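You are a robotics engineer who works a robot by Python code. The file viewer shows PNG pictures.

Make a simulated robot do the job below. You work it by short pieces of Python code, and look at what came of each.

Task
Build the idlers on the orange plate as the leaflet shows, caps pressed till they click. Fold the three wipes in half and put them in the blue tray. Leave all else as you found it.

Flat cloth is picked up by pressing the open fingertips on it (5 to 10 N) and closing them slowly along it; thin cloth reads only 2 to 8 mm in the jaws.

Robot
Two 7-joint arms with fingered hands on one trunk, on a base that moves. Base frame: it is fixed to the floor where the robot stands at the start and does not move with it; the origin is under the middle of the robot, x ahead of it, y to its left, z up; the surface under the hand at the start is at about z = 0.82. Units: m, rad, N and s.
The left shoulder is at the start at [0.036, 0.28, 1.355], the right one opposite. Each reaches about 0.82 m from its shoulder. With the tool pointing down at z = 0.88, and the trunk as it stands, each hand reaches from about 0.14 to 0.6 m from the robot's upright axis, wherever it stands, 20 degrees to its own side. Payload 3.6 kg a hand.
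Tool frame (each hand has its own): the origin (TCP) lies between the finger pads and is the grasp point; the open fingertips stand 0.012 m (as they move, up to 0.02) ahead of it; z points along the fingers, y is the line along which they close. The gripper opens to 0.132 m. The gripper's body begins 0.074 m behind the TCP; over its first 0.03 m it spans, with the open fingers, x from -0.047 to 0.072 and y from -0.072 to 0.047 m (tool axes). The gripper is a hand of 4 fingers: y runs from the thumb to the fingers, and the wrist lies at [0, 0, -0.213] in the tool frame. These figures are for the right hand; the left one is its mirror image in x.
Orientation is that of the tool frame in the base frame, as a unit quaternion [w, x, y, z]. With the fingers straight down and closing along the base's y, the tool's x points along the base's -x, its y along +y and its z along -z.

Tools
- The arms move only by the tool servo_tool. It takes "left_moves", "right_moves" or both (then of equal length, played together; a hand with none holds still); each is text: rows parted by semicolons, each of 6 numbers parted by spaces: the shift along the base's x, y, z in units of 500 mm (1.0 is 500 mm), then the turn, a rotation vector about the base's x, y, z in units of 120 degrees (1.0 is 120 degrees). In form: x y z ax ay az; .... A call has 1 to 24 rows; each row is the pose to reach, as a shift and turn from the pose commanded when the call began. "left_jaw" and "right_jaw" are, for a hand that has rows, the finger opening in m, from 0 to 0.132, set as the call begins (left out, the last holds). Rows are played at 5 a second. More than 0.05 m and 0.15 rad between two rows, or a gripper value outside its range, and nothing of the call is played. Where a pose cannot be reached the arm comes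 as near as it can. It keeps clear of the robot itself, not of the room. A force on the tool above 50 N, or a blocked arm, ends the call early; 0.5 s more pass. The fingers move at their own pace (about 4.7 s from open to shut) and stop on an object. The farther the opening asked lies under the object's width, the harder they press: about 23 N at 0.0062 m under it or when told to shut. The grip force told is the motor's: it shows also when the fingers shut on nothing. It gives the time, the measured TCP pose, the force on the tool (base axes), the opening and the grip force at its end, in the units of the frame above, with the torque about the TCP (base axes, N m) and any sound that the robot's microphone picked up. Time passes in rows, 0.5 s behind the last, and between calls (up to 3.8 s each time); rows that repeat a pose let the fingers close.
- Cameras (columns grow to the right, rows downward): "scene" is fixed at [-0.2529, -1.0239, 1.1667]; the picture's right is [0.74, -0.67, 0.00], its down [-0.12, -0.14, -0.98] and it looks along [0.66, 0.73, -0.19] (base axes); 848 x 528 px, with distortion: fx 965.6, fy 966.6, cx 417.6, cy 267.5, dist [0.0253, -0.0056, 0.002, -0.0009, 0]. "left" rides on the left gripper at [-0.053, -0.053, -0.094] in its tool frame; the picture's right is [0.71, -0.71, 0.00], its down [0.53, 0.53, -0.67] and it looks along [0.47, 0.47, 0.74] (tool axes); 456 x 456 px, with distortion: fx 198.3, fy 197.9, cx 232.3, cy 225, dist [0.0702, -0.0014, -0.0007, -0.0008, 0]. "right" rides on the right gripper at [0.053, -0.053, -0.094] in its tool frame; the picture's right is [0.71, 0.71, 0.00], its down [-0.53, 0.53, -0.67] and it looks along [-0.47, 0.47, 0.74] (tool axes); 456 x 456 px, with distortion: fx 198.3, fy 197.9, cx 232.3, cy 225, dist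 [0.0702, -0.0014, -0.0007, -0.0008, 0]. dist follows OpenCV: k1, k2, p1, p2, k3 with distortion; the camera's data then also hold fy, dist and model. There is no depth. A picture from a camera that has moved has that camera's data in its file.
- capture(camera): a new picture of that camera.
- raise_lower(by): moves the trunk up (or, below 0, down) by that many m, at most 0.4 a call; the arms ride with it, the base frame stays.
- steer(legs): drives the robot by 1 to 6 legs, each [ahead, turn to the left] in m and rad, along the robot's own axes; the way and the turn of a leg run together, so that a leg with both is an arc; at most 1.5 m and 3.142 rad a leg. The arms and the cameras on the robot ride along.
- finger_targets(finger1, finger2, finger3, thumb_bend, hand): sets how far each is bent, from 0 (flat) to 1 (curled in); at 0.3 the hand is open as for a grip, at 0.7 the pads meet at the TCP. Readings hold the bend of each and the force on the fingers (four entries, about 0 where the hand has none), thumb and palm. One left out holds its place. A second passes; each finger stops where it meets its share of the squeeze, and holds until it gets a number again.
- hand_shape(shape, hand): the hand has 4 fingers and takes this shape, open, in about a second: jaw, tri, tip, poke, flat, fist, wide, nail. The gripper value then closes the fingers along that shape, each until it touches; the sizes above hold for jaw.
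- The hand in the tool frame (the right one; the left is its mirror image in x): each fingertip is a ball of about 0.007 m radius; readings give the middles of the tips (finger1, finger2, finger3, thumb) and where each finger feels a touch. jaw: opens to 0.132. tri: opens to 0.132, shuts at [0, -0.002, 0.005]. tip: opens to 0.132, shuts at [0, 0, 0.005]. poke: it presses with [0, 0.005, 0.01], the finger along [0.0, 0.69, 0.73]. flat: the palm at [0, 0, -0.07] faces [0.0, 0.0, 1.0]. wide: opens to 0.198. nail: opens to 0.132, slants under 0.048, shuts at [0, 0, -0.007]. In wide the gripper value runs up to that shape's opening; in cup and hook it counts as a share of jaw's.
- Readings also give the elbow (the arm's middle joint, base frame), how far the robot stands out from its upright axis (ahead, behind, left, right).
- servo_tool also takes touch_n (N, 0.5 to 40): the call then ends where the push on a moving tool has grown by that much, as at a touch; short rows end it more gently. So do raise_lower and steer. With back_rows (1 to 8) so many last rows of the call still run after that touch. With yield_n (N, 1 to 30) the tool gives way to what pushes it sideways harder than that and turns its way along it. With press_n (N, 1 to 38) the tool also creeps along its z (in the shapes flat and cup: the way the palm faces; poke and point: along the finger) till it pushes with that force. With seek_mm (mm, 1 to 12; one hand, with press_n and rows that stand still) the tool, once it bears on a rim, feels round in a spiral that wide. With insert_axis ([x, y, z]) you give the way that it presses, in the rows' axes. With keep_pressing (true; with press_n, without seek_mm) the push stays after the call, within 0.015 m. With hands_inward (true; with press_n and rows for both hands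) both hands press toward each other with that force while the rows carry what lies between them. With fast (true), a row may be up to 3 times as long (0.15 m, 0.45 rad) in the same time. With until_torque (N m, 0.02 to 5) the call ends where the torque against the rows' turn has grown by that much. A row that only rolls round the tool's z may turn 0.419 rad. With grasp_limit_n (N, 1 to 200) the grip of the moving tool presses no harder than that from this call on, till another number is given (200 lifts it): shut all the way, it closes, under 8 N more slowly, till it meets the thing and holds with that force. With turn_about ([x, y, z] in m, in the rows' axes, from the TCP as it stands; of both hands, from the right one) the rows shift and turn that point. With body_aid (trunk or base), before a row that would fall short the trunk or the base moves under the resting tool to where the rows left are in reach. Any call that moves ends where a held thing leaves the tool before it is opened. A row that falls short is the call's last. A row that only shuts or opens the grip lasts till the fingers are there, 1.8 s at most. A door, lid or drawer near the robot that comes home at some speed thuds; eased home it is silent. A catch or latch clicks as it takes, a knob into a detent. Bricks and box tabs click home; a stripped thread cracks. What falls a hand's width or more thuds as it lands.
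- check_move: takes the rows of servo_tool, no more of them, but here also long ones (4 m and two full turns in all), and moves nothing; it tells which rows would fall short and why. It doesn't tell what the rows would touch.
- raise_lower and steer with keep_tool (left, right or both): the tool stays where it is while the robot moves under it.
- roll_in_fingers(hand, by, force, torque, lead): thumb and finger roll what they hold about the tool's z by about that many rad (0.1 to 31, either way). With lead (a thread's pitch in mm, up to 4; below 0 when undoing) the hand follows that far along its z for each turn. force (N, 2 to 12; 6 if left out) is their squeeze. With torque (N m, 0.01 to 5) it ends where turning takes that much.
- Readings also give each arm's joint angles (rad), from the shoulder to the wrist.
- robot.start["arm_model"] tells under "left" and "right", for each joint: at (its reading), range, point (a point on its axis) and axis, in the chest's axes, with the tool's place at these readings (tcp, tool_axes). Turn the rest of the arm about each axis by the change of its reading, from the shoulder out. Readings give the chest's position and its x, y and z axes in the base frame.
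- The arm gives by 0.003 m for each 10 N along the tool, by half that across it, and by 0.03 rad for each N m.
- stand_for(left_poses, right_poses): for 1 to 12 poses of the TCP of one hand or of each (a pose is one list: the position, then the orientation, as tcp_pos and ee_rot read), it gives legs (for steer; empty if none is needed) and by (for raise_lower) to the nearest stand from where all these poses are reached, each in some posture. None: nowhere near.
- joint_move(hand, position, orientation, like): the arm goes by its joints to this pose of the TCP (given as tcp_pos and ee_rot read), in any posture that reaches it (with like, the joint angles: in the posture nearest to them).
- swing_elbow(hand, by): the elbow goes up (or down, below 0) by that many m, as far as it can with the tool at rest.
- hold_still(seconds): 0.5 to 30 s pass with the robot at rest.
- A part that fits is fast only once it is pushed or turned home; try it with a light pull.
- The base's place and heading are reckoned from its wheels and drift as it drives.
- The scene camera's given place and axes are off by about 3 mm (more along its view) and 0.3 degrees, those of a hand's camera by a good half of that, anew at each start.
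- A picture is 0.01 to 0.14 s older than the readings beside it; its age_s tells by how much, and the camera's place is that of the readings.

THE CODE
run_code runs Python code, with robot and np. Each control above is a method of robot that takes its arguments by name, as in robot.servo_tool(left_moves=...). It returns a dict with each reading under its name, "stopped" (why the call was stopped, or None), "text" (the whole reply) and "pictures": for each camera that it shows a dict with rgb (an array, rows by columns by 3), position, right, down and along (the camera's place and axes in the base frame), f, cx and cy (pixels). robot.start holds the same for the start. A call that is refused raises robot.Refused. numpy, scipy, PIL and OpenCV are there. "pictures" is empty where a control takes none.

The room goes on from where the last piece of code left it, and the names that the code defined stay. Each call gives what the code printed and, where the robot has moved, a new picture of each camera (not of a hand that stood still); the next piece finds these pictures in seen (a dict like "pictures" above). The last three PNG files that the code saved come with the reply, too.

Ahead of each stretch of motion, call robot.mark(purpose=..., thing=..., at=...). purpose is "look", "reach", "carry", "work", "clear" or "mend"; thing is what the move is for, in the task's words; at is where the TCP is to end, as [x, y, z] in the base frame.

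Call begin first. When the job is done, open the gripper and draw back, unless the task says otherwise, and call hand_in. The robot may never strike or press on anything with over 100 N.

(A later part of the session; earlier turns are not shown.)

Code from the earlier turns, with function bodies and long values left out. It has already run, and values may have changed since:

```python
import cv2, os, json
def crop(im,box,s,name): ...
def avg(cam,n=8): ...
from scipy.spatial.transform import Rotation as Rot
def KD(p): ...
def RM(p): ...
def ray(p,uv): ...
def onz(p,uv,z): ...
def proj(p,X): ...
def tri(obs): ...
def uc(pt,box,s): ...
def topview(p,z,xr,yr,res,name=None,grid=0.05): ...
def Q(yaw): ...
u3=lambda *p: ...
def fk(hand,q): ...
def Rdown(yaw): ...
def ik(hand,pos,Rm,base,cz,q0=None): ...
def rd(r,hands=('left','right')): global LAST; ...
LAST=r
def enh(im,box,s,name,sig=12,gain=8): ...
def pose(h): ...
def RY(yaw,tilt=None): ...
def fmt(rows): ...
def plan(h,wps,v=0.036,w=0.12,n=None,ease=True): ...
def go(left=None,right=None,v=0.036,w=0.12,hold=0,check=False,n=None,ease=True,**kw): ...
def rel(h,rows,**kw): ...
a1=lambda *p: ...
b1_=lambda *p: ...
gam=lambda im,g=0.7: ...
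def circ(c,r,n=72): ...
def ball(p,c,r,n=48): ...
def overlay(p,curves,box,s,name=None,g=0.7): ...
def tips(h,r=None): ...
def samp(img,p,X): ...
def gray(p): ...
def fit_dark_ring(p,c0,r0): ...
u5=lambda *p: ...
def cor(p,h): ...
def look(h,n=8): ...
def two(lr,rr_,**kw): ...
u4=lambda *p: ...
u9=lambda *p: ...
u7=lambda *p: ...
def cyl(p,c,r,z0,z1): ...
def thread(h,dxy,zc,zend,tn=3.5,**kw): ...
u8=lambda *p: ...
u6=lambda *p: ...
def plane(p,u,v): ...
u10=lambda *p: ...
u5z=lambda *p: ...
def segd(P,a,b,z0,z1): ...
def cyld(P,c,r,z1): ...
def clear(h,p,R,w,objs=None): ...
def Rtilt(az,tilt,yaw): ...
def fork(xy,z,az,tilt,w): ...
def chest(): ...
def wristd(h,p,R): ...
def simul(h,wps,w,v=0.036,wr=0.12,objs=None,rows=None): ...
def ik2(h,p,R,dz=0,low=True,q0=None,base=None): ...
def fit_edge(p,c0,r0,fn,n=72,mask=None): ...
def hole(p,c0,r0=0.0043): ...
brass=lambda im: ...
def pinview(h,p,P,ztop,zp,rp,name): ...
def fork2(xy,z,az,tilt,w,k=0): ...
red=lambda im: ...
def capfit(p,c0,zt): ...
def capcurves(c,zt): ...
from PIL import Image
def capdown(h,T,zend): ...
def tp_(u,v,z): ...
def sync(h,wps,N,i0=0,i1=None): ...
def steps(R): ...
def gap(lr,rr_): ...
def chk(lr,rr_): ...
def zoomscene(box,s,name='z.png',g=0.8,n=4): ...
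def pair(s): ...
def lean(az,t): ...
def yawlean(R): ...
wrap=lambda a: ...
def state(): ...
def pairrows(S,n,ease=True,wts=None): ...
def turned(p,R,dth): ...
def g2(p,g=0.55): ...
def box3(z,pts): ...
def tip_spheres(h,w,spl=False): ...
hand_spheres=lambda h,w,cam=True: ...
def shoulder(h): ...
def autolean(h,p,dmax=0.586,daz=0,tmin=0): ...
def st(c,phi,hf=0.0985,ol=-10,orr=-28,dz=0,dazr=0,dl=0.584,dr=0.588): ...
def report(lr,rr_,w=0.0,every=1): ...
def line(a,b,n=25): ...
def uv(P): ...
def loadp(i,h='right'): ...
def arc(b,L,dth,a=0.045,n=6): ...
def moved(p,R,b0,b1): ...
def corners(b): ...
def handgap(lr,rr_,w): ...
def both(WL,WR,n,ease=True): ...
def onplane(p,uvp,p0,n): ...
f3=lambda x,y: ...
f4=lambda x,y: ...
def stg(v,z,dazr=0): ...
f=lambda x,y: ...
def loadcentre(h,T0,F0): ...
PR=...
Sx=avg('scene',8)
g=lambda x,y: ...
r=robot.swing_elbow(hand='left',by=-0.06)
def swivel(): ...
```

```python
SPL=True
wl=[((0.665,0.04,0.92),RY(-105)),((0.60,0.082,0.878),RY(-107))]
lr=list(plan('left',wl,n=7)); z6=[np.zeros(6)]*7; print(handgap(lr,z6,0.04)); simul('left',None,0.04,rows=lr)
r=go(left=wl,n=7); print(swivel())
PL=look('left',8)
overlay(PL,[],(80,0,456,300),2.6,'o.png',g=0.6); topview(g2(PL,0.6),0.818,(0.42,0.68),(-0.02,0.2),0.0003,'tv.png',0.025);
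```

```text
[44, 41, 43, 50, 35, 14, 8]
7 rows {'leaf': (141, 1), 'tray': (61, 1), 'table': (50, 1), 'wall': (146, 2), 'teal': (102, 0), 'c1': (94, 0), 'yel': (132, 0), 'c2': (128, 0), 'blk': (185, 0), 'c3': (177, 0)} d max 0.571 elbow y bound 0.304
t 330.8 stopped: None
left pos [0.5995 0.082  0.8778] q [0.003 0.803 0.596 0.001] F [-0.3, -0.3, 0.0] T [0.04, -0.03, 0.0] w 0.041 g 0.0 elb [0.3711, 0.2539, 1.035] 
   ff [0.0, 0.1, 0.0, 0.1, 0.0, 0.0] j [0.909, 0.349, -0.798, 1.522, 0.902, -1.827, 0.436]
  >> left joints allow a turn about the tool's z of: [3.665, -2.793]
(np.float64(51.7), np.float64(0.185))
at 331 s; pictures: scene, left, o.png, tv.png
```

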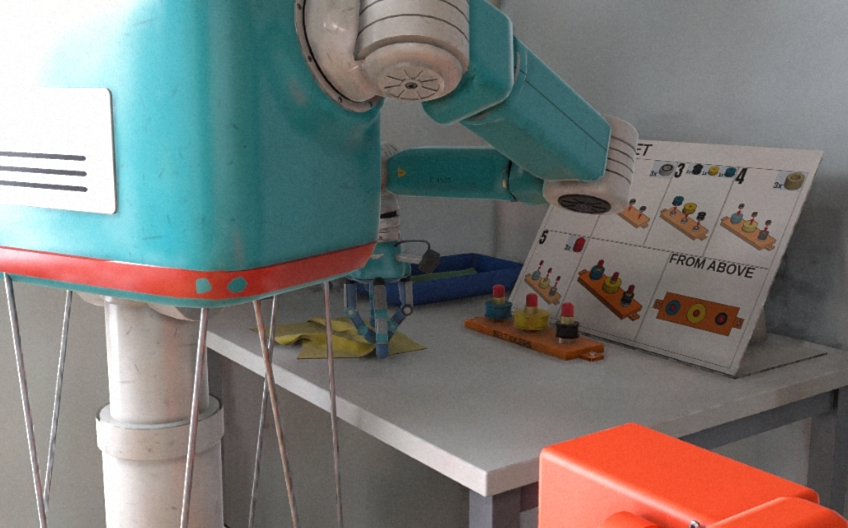

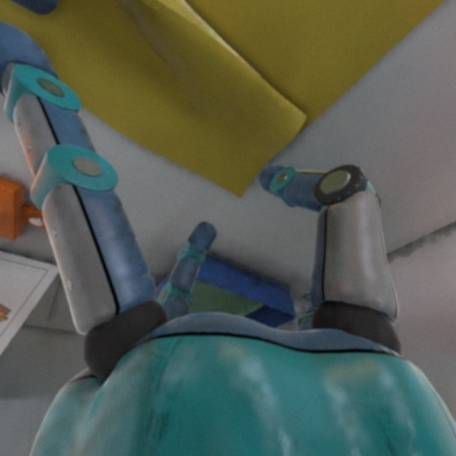

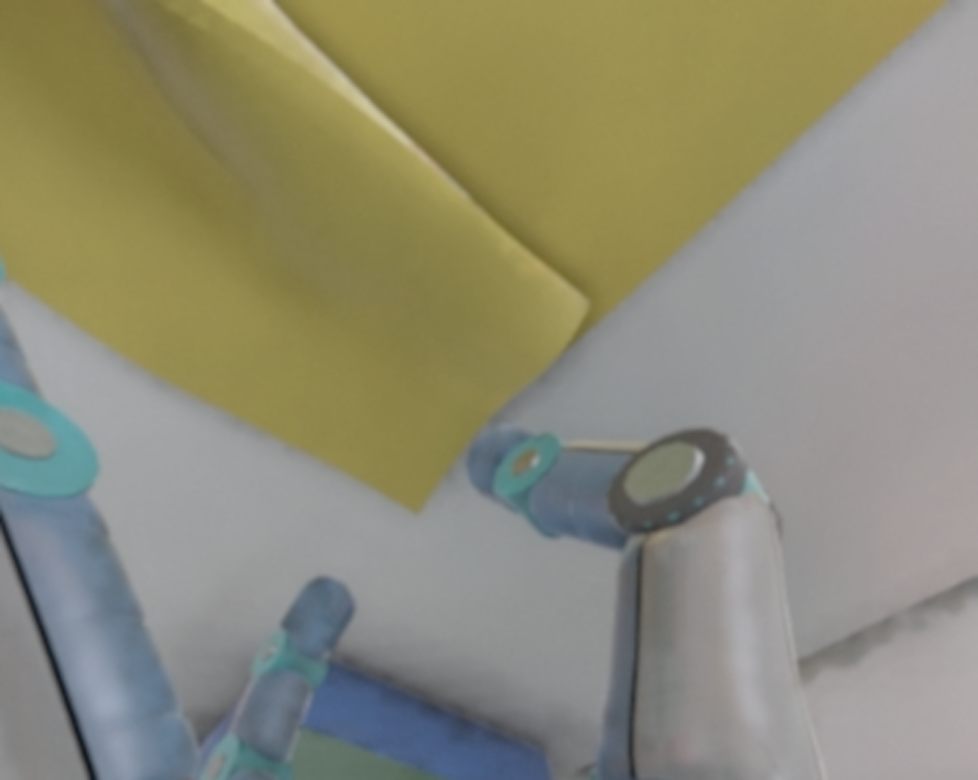

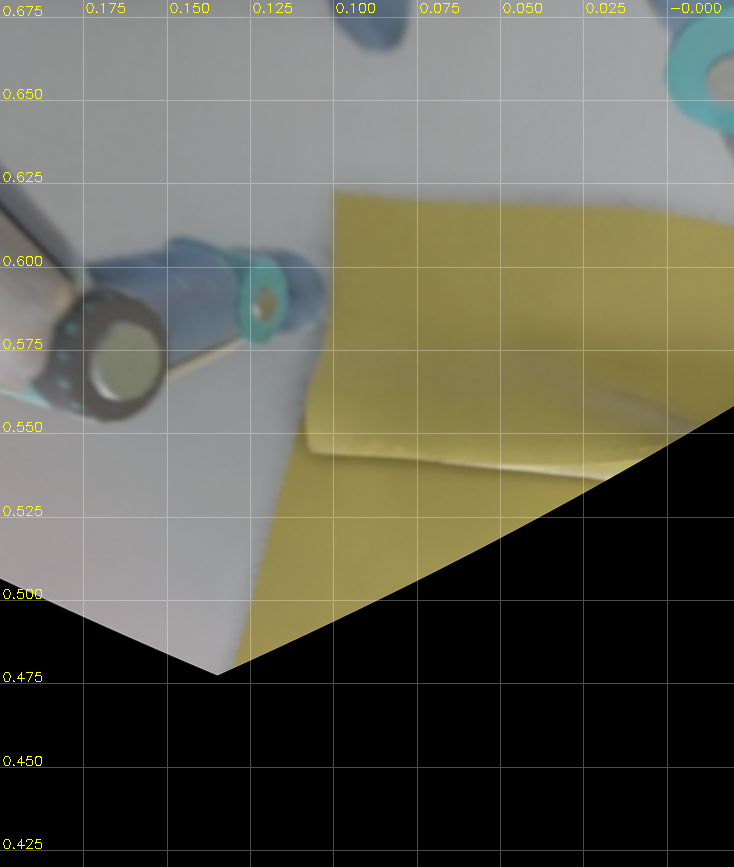

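```python
robot.mark(purpose='mend',thing='yellow wipe',at=[0.586,0.083,0.831])
Rl1=Rtilt(-20,0.4,-111)
wl=[((0.568,0.090,0.856),Rl1),((0.560,0.0915,0.8335),Rl1)]
lr=list(plan('left',wl,n=6)); print(handgap(lr,[np.zeros(6)]*6,0.04))
r=go(left=wl,n=6); print(swivel()); T0=np.array(r['left_wrist_torque']); F0=np.array(r['left_contact_force'])
r=rel('left',[[0,0,0]]*4,press_n=6); print('load centre',loadcentre('left',T0,F0))
PL=look('left',4); overlay(PL,[],(80,0,456,300),2.6,'o.png',g=0.6);
```

```text
[9, 16, 25, 32, 36, 39]
t 332.3 stopped: None
left pos [0.5613 0.0874 0.8353] q [-0.006  0.824  0.566  0.   ] F [-0.3, -0.2, 0.1] T [0.03, -0.04, 0.0] w 0.041 g 0.1 elb [0.344, 0.278, 1.0212] 
   ff [0.0, 0.0, 0.0, 0.0, 0.0, 0.1] j [0.826, 0.435, -0.909, 1.63, 0.911, -1.74, 0.429]
  >> left joints allow a turn about the tool's z of: [3.665, -2.793] | the left forearm leant on something, up to 39 N
(np.float64(57.0), np.float64(0.201))
t 333.2 stopped: None
left pos [0.5606 0.0877 0.8298] q [-0.005  0.824  0.566  0.   ] F [-1.5, -1.5, 6.9] T [0.04, 0.05, 0.03] w 0.0421 g 0.1 elb [0.3433, 0.276, 1.019] 
   ff [0.0, 0.0, 0.0, 0.0, 0.0, 0.1] j [0.82, 0.431, -0.915, 1.62, 0.904, -1.728, 0.424]
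  >> left joints allow a turn about the tool's z of: [3.665, -2.967] | the left forearm leant on something, up to 27 N
load centre [-0.0111  0.0038]
at 333 s; pictures: scene, left, o.png
```

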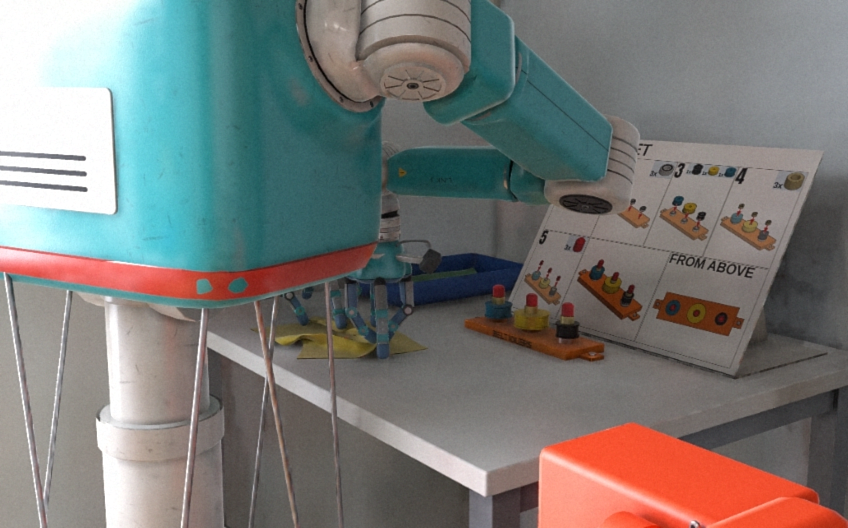

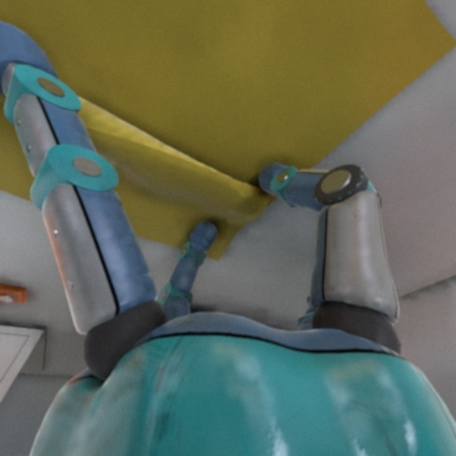

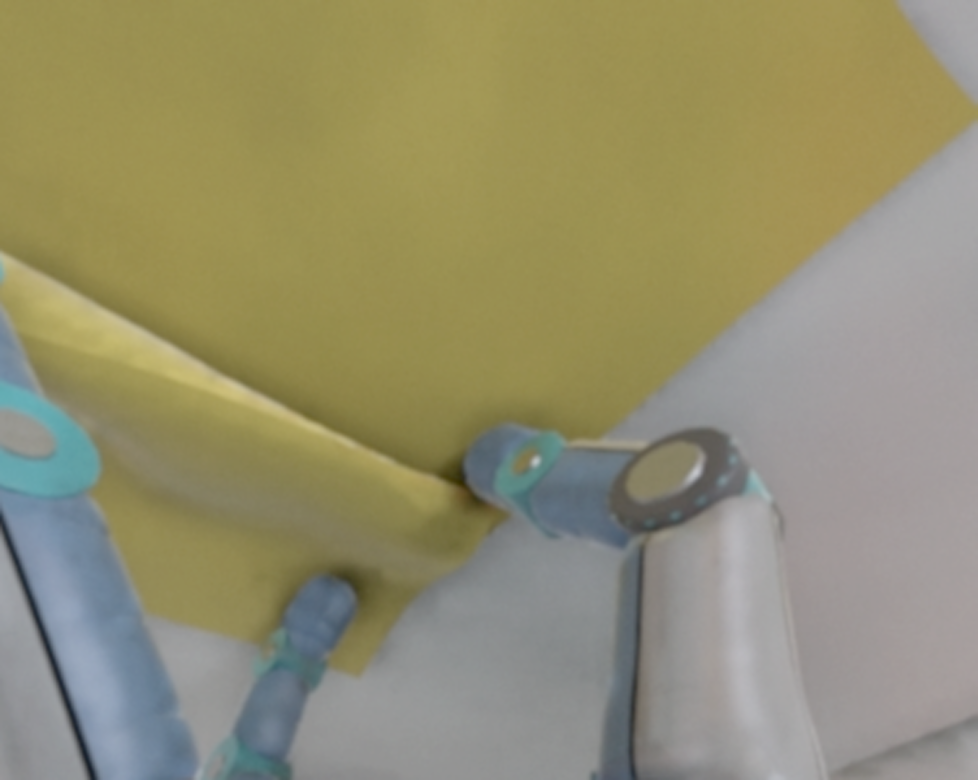

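```python
robot.mark(purpose='mend',thing='yellow wipe',at=[0.56,0.088,0.83])
r=robot.swing_elbow(hand='left',by=-0.06); rd(r,['left']); print(swivel()); e_=r['left_elbow']; print('wall gap',0.325-0.112*(e_[0]-0.64)-e_[1],loadcentre('left',T0,F0))
```

```text
t 334.4 stopped: None
left pos [0.56   0.0886 0.8292] q [-0.002  0.825  0.565 -0.002] F [-1.2, -4.4, 9.0] T [0.01, 0.0, 0.05] w 0.0439 g 0.1 elb [0.313, 0.211, 0.9589] 
   ff [0.0, 0.1, 0.1, 0.0, 0.1, 0.1] j [0.607, 0.185, -0.565, 1.611, 0.517, -1.958, 0.14]
  >> the left forearm leant on something, up to 14 N
(np.float64(29.1), np.float64(0.197))
wall gap 0.150624 [-0.0033  0.0034]
at 334 s; pictures: scene
```

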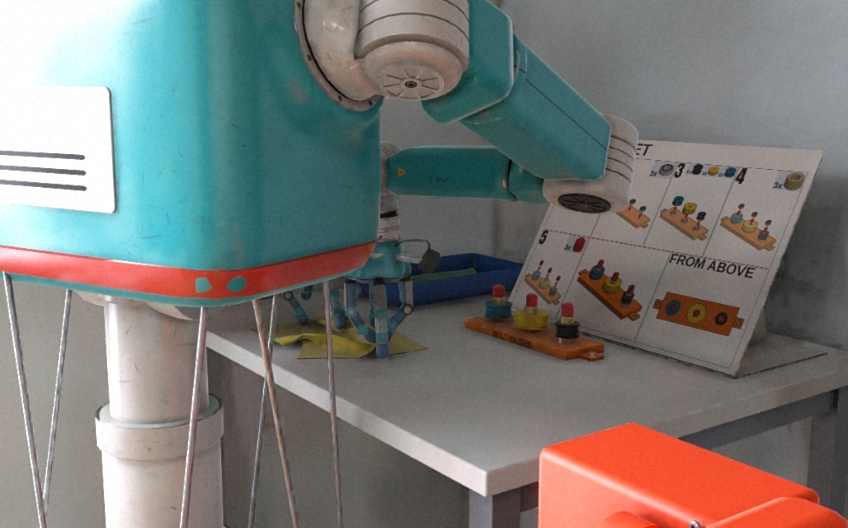

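```python
def wallgap():
    e_=LAST['left_elbow']; return round(0.325-0.112*(e_[0]-0.64)-e_[1],3)
robot.mark(purpose='mend',thing='yellow wipe',at=[0.586,0.08,0.83])
dv=np.array([np.cos(np.radians(-19)),np.sin(np.radians(-19)),0])*0.027+[0,-0.002,0]
r=rel('left',[dv*(i+1)/9 for i in range(9)],press_n=6,left_jaw=0.096); print(swivel(),wallgap())
PL=look('left',6); topview(g2(PL,0.6),0.818,(0.42,0.72),(-0.02,0.2),0.0003,'tv.png',0.025); zoomscene((235,285,455,375),4.5,g=0.6);
```

```text
t 336.7 stopped: None
left pos [0.5851 0.0806 0.8283] q [-0.009  0.825  0.566 -0.003] F [-2.7, 1.2, 5.0] T [0.08, 0.1, 0.01] w 0.0562 g 2.1 elb [0.3339, 0.1989, 0.9727] 
   ff [0.0, 0.0, 0.0, 0.0, 0.0, 0.0] j [0.682, 0.141, -0.567, 1.475, 0.511, -1.922, 0.126]
  >> left joints allow a turn about the tool's z of: [3.491, -1.571]
(np.float64(29.4), np.float64(0.18)) 0.16
at 337 s; pictures: scene, left, tv.png, z.png
```

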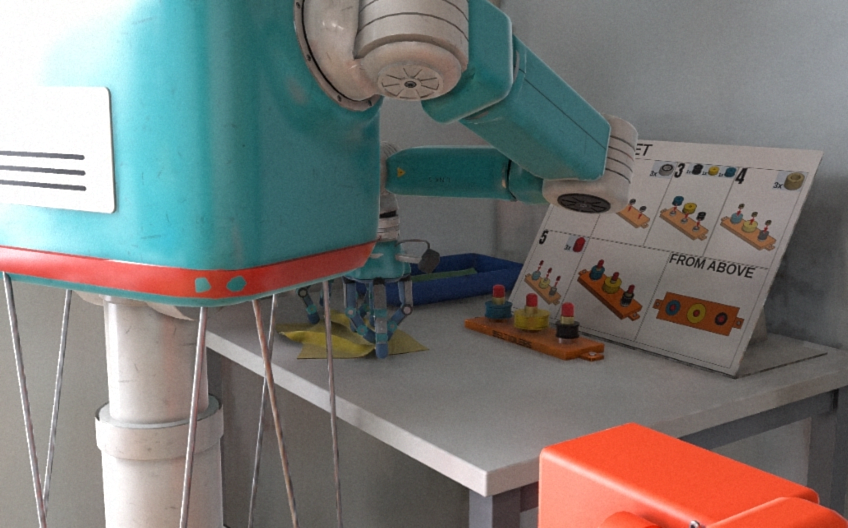

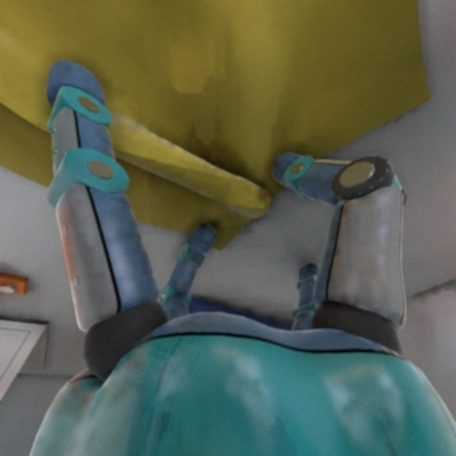

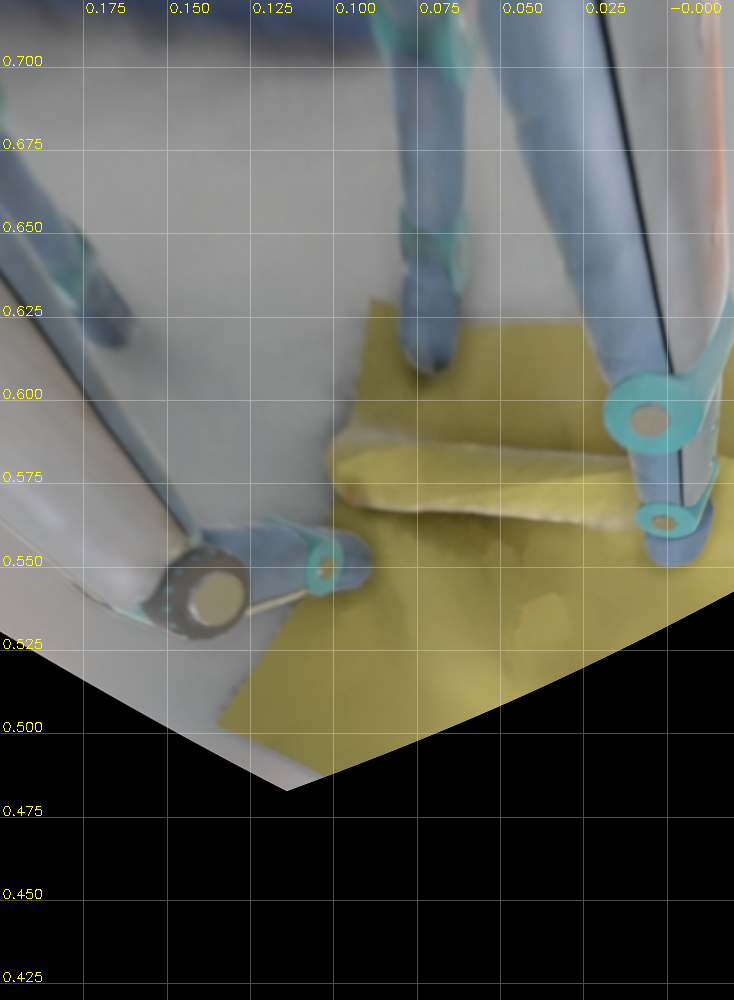

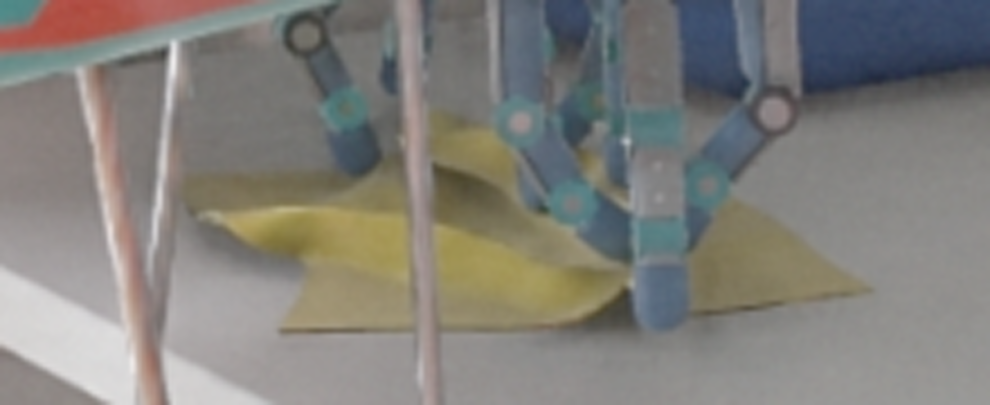

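```python
robot.mark(purpose='mend',thing='yellow wipe',at=[0.613,0.074,0.831])
tp,_=pose('left')
r=rel('left',[[0,0,0.005],[0.001,0,0.014],[0.003,-0.001,0.026],[0.008,-0.002,0.036]],left_jaw=0.05)
wl=[((0.608,0.075,0.864),RY(-100)),((0.613,0.074,0.852),RY(-97)),((0.613,0.074,0.834),RY(-97))]
lr=list(plan('left',wl,n=9)); print(handgap(lr,[np.zeros(6)]*9,0.02))
PL=look('left',6); topview(g2(PL,0.6),0.818,(0.42,0.72),(-0.02,0.2),0.0003,'tv.png',0.025); zoomscene((235,285,455,375),4.5,g=0.6); print(swivel(),wallgap())
```

```text
t 337.8 stopped: stopped in row 3 (left hand): the held thing left the tool; the commanded pose is now the measured one
left pos [0.5883 0.0801 0.8502] q [-0.006  0.825  0.566 -0.001] F [-0.2, -0.1, 0.3] T [0.01, -0.01, 0.0] w 0.0493 g 0.1 elb [0.3438, 0.2081, 0.9829] 
   ff [0.0, 0.0, 0.0, 0.1, 0.1, 0.1] j [0.728, 0.175, -0.588, 1.511, 0.583, -1.951, 0.176]
  >> left joints allow a turn about the tool's z of: [3.491, -2.967] | stopped in row 3 (left hand): the held thing left the tool; the commanded pose is now the measured one
[3, -3, -6, -3, 3, 10, 12, 11, 12]
(np.float64(32.3), np.float64(0.185)) 0.15
at 338 s; pictures: scene, left, tv.png, z.png
```

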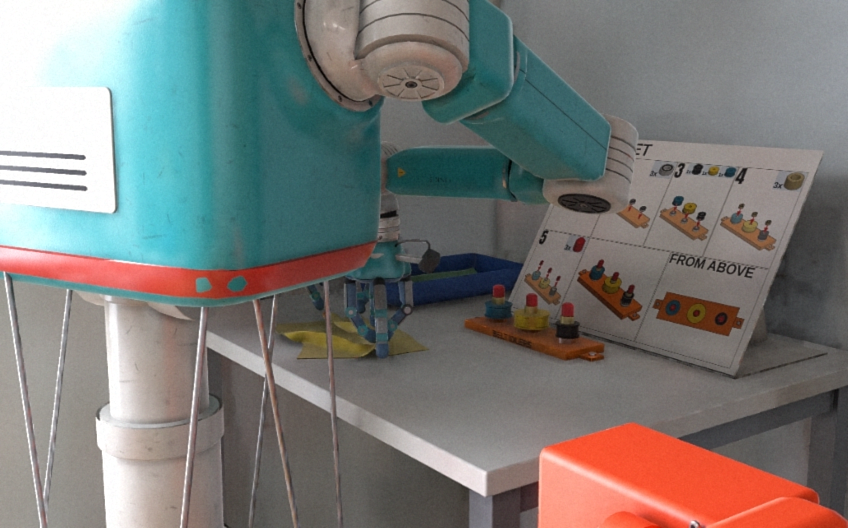

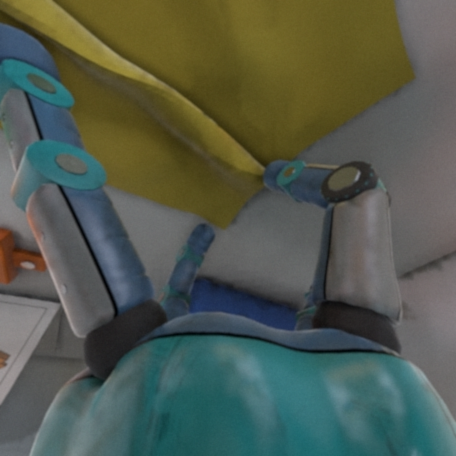

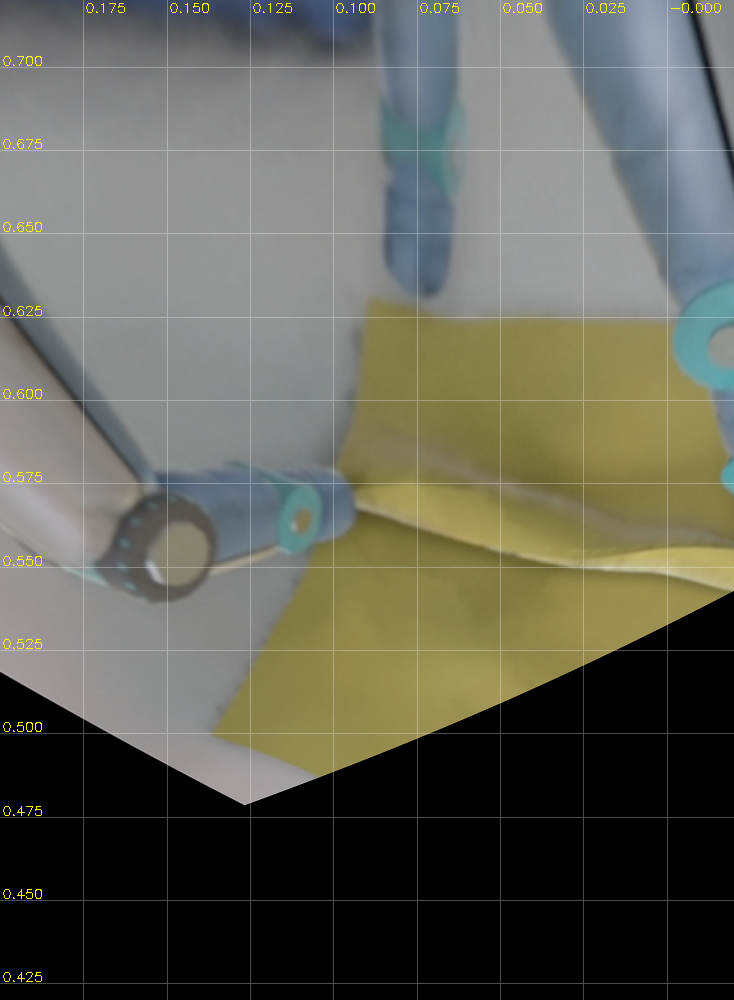

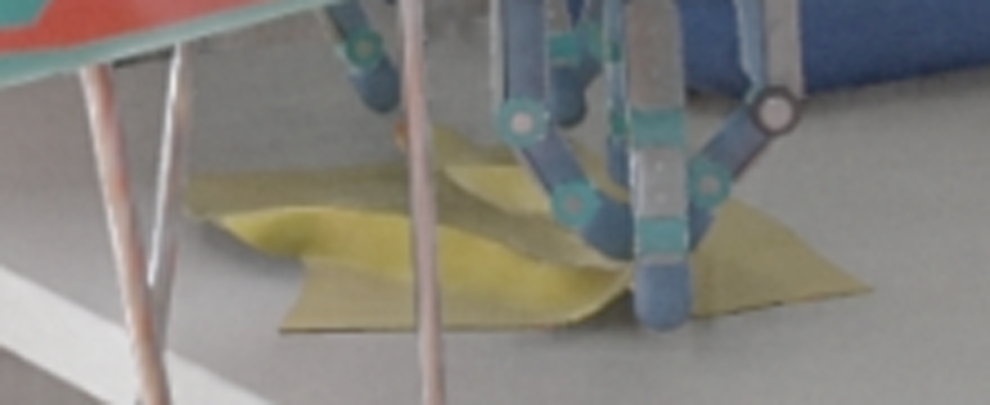

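```python
def handgap2(lr,rr_,wl_,wr_,sl,sr):
    (pl,Rl),(pr,Rr)=pose('left'),pose('right'); o=[]
    for a,b in zip(lr,rr_):
        HL=tip_spheres('left',wl_,sl); HR=tip_spheres('right',wr_,sr)
        A=pl+a[:3]+(Rot.from_rotvec(a[3:])*Rl).apply(HL[:,:3]); B=pr+b[:3]+(Rot.from_rotvec(b[3:])*Rr).apply(HR[:,:3])
        o.append(round(1000*(np.linalg.norm(A[:,None]-B[None],axis=2)-HL[:,3][:,None]-HR[:,3][None]).min()))
    return o
wl=[((0.596,0.088,0.862),RY(-108)),((0.612,0.083,0.862),RY(-98)),((0.614,0.075,0.848),RY(-96)),((0.614,0.074,0.8335),RY(-96))]
lr=list(plan('left',wl,n=9)); hg=handgap2(lr,[np.zeros(6)]*9,0.02,0,True,False); print(hg)
if min(hg)>=8:
    r=go(left=wl,n=9,left_jaw=0.013); print(swivel(),wallgap())
    if not r['stopped']:
        r=rel('left',[[0,0,0]]*3,press_n=6); print(r['left_fingertips'])
        PL=look('left',6); topview(g2(PL,0.6),0.818,(0.45,0.75),(-0.05,0.17),0.0003,'tv.png',0.025)
```

```text
[17, 21, 22, 24, 28, 31, 29, 27, 26]
t 340.1 stopped: None
left pos [0.6139 0.0735 0.8335] q [ 0.001  0.744  0.668 -0.001] F [-0.3, -0.2, 0.1] T [0.04, -0.04, 0.01] w 0.013 g 0.1 elb [0.3632, 0.2128, 1.004] 
   ff [0.0, 0.0, 0.0, 0.0, 0.1, 0.1] j [0.82, 0.201, -0.693, 1.354, 0.686, -1.799, 0.466]
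  >> left joints allow a turn about the tool's z of: [3.665, -2.269]
(np.float64(40.2), np.float64(0.165)) 0.143
t 341.2 stopped: None
left pos [0.6133 0.0738 0.8291] q [0.001 0.744 0.668 0.   ] F [-1.2, 1.2, 7.5] T [0.06, 0.04, 0.01] w 0.0126 g 0.1 elb [0.3621, 0.213, 1.003] 
   ff [0.0, 0.0, 0.1, 0.0, 0.1, 0.1] j [0.815, 0.199, -0.696, 1.347, 0.682, -1.789, 0.461]
  >> left joints allow a turn about the tool's z of: [3.665, -2.269]
[[-0.0919, -0.0002, -0.006], [0.0006, 0.0133, 0.0045], [0.092, 0.0002, -0.0057], [-0.0001, -0.0118, 0.0054]]
at 341 s; pictures: scene, left, tv.png
```

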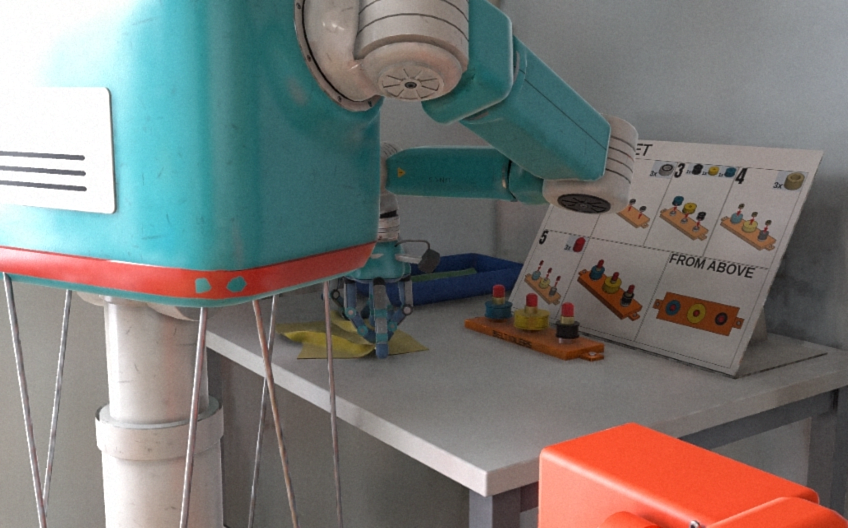

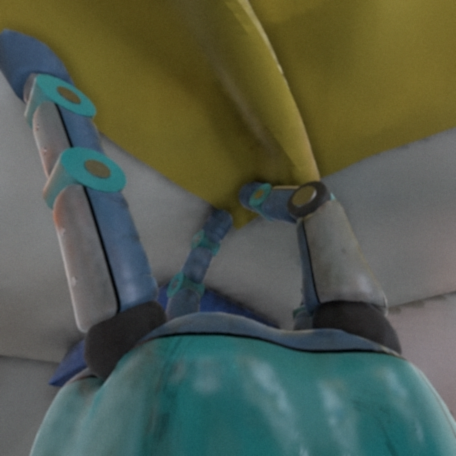

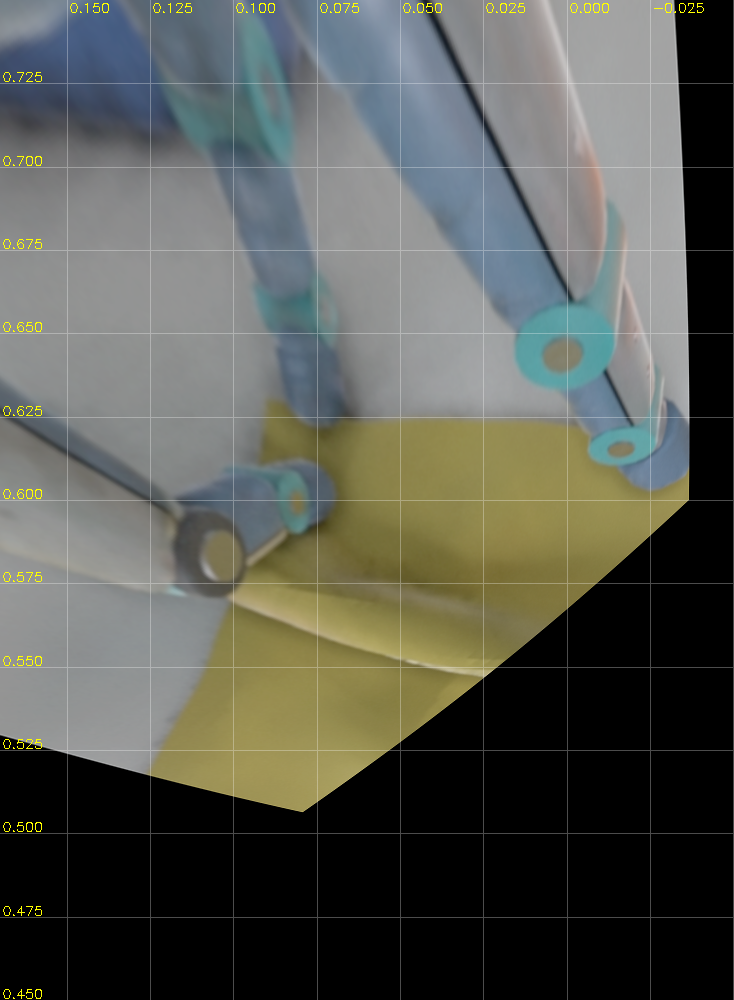

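```python
robot.mark(purpose='mend',thing='yellow wipe',at=[0.678,0.034,0.829])
tp,_=pose('left'); pr,_=pose('right'); v0=tp-pr; v0[2]=0
rows=[Rot.from_euler('z',-np.radians(22.5)*t).apply(v0)*(1+0.01*t)-v0 for t in (0.05,0.13,0.23,0.34,0.46,0.58,0.70,0.81,0.9,0.96,1.0)]
print(tp+rows[-1])
r=rel('left',rows,press_n=6); print(swivel(),wallgap(),r['left_fingertips'])
PL=look('left',6); PR=look('right',6)
a=topview(g2(PL,0.6),0.818,(0.38,0.76),(-0.2,0.2),0.0007,None,0.05); b=topview(g2(PR,0.6),0.820,(0.38,0.76),(-0.2,0.2),0.0007,None,0.05)
Image.fromarray(np.hstack([a,b])).save('tv.png'); zoomscene((255,285,505,375),4,g=0.6);
```

```text
[0.6722 0.0259 0.8291]
t 343.9 stopped: None
left pos [0.6719 0.0273 0.8291] q [-0.001  0.744  0.668 -0.001] F [-2.0, 1.7, 3.6] T [0.07, 0.08, -0.02] w 0.014 g 0.1 elb [0.409, 0.1479, 1.0492] 
   ff [0.0, 0.0, 0.0, 0.0, 0.0, 0.0] j [1.031, 0.002, -0.691, 0.887, 0.672, -1.634, 0.386]
  >> left joints allow a turn about the tool's z of: [3.491, -2.094]
(np.float64(41.4), np.float64(0.101)) 0.203 [[-0.0919, -0.0002, -0.006], [0.0006, 0.0133, 0.0045], [0.092, 0.0002, -0.0057], [-0.0001, -0.0122, 0.0053]]
at 344 s; pictures: scene, left, tv.png, z.png
```

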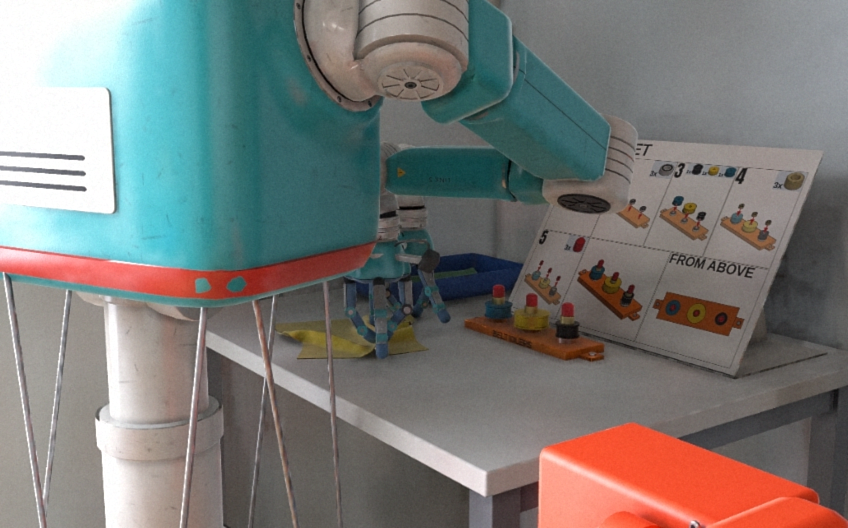

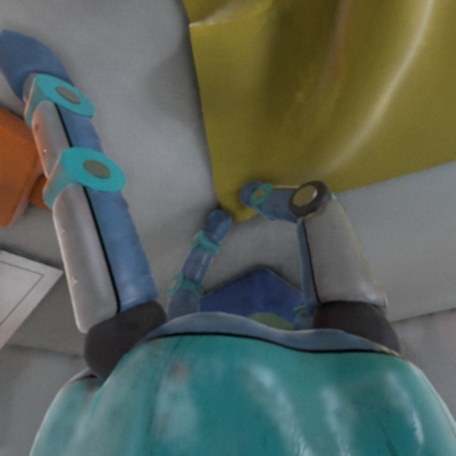

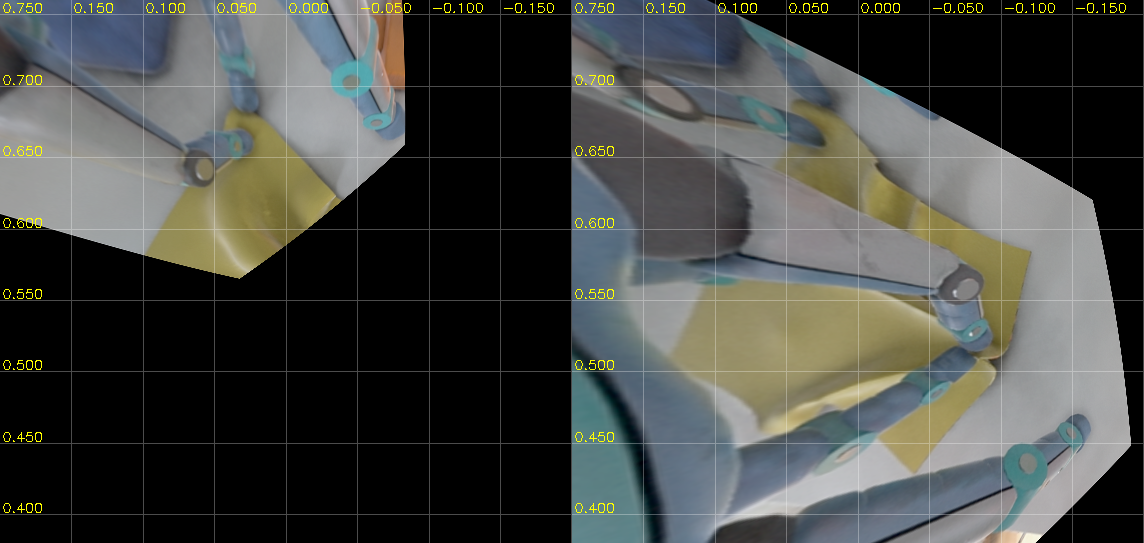

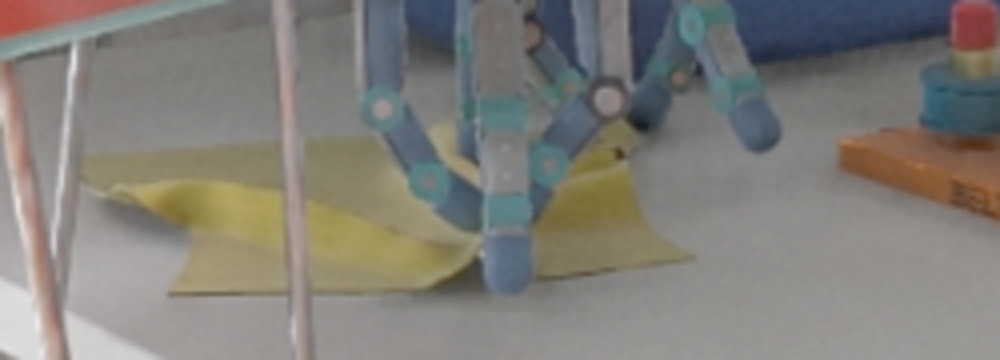

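```python
gL=np.array([0.596,0.0735]); tp,_=pose('left')
robot.mark(purpose='reach',thing='yellow wipe',at=[gL[0],gL[1],0.83])
wl=[((tp[0]-0.002,tp[1]+0.002,0.848),RY(-96)),((0.640,0.072,0.866),RY(-110)),((0.602,0.080,0.856),RY(-123)),((gL[0],gL[1],0.8365),RY(-123))]
lr=list(plan('left',wl,n=10)); hg=handgap2(lr,[np.zeros(6)]*10,0.04,0,True,False); print(hg); simul('left',None,0.04,rows=lr)
if min(hg)>=6:
    r=go(left=wl,n=10,left_jaw=0.04); print(swivel(),wallgap()); T0=np.array(r['left_wrist_torque']); F0=np.array(r['left_contact_force'])
    if not r['stopped']:
        r=rel('left',[[0,0,0]]*4,press_n=8); print(r['left_fingertips'],'load centre',loadcentre('left',T0,F0))
    PL=look('left',6); topview(g2(PL,0.6),0.818,(0.45,0.75),(-0.05,0.17),0.0003,'tv.png',0.025)
```

```text
[44, 46, 52, 53, 38, 25, 20, 22, 22, 18]
10 rows {'leaf': (111, 1), 'tray': (24, 2), 'table': (9, 1), 'wall': (152, 2), 'teal': (54, 0), 'c1': (66, 0), 'yel': (96, 0), 'c2': (113, 0), 'blk': (165, 0), 'c3': (173, 0)} d max 0.564 elbow y bound 0.296
t 346.3 stopped: None
left pos [0.5968 0.0726 0.8346] q [0.002 0.878 0.479 0.001] F [-0.1, -0.2, 0.1] T [0.05, -0.01, 0.01] w 0.0403 g 0.0 elb [0.357, 0.2309, 1.0061] 
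   ff [0.0, 0.0, 0.1, 0.0, 0.0, 0.0] j [0.813, 0.264, -0.764, 1.452, 0.756, -1.794, 0.086]
  >> left joints allow a turn about the tool's z of: [3.316, -2.618]
(np.float64(45.2), np.float64(0.176)) 0.126
t 347.6 stopped: None
left pos [0.5968 0.072  0.8293] q [0.    0.878 0.479 0.001] F [-1.6, 0.0, 9.8] T [0.13, 0.11, 0.01] w 0.041 g 0.1 elb [0.3569, 0.2288, 1.004] 
   ff [0.0, 0.1, 0.0, 0.0, 0.0, 0.1] j [0.812, 0.258, -0.771, 1.435, 0.75, -1.78, 0.079]
  >> left joints allow a turn about the tool's z of: [3.316, -2.618]
[[-0.0919, -0.0002, -0.006], [0.0, 0.0257, 0.0053], [0.092, 0.0002, -0.0057], [0.0001, -0.0276, 0.0054]] load centre [-0.0105  0.008 ]
at 348 s; pictures: scene, left, tv.png
```

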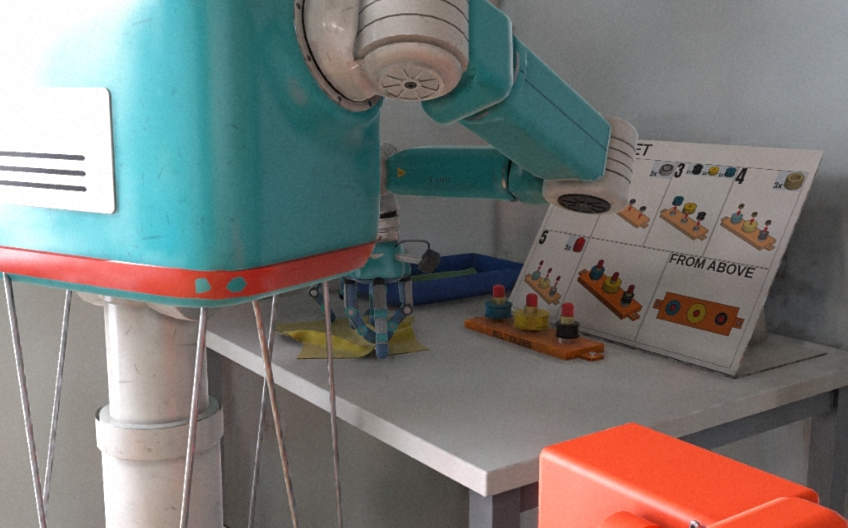

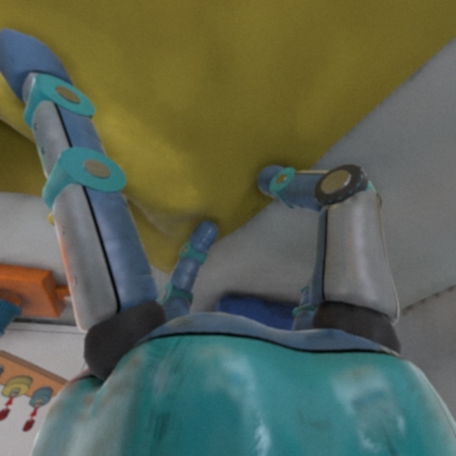

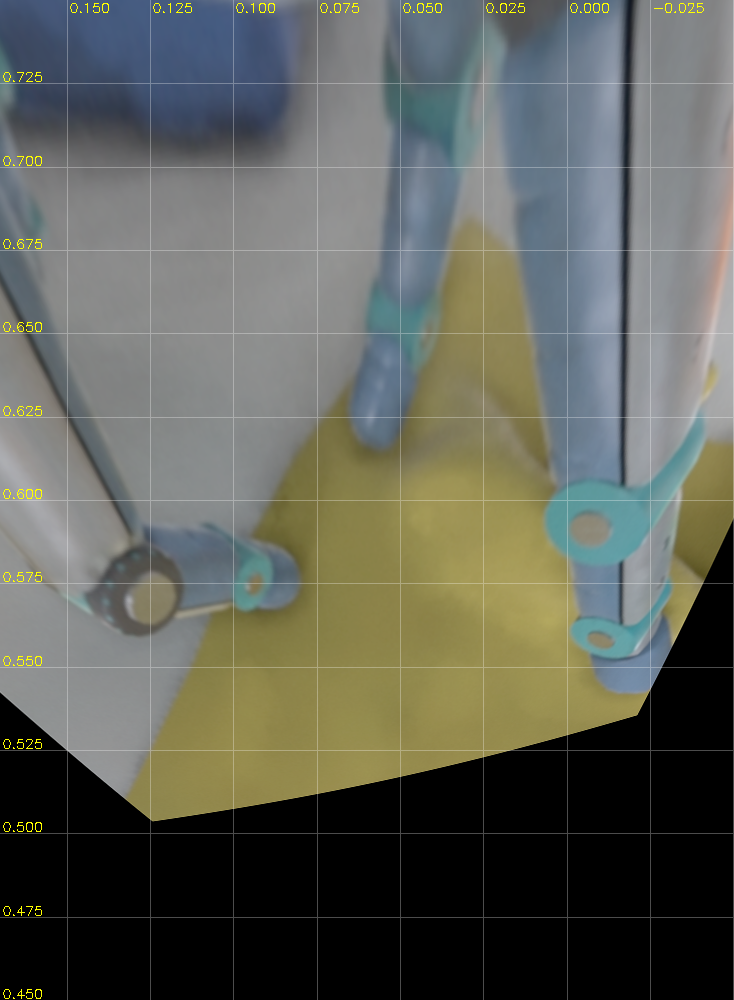

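```python
robot.mark(purpose='work',thing='yellow wipe',at=[gL[0],gL[1],0.829])
rv=np.array([np.cos(np.radians(57)),np.sin(np.radians(57)),0])*np.radians(0.6)
r=rel('left',[np.r_[0,0,0,rv]]*2,press_n=8); lc=loadcentre('left',T0,F0); print('load centre',lc)
r=rel('left',[[0,0,0]]*2,press_n=8,left_jaw=0.0,grasp_limit_n=7.5); print(r['left_fingertips'],loadcentre('left',T0,F0))
r=rel('left',[[0,0,0]]*2,press_n=6,left_jaw=0.0,grasp_limit_n=15); print(r['left_fingertips'],swivel(),wallgap())
PL=look('left',6); topview(g2(PL,0.6),0.818,(0.45,0.75),(-0.05,0.17),0.0003,'tv.png',0.025); zoomscene((255,285,505,375),4,g=0.6);
```

```text
t 348.5 stopped: None
left pos [0.5967 0.0719 0.8296] q [-0.004  0.878  0.478  0.   ] F [-1.5, -0.4, 8.3] T [0.13, 0.06, 0.02] w 0.0382 g 0.0 elb [0.3581, 0.229, 1.0051] 
   ff [0.1, 0.1, 0.0, 0.0, 0.0, 0.0] j [0.817, 0.257, -0.773, 1.429, 0.752, -1.787, 0.079]
  >> left joints allow a turn about the tool's z of: [3.316, -2.618]
load centre [-0.0065  0.01  ]
t 351.0 stopped: None
left pos [0.5954 0.073  0.8264] q [-0.007  0.878  0.479 -0.003] F [-4.1, 2.0, 7.2] T [0.03, 0.14, -0.05] w 0.018 g 7.6 elb [0.3571, 0.228, 1.004] 
   ff [0.0, 0.1, 0.1, 0.0, 0.1, 0.0] j [0.813, 0.255, -0.777, 1.424, 0.75, -1.784, 0.077]
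  >> left joints allow a turn about the tool's z of: [3.316, -2.618]
[[-0.0779, 0.0, 0.0032], [-0.001, 0.002, 0.0006], [0.0763, 0.0001, 0.0035], [-0.0005, -0.0125, 0.002]] [-0.0144 -0.0065]
t 351.6 stopped: None
left pos [0.5963 0.0724 0.8262] q [-0.004  0.878  0.478 -0.002] F [-2.6, 0.7, 5.8] T [-0.03, 0.11, -0.05] w 0.0158 g 15.1 elb [0.3571, 0.228, 1.004] 
   ff [0.0, 0.0, 0.1, 0.1, 0.0, 0.0] j [0.813, 0.255, -0.777, 1.422, 0.75, -1.78, 0.073]
  >> left joints allow a turn about the tool's z of: [3.316, -2.618]
[[-0.0779, 0.0, 0.0032], [-0.0003, 0.0022, -0.0008], [0.0765, -0.0008, 0.0036], [0.0006, -0.0107, 0.0021]] (np.float64(45.1), np.float64(0.173)) 0.129
at 352 s; pictures: scene, left, tv.png, z.png
```

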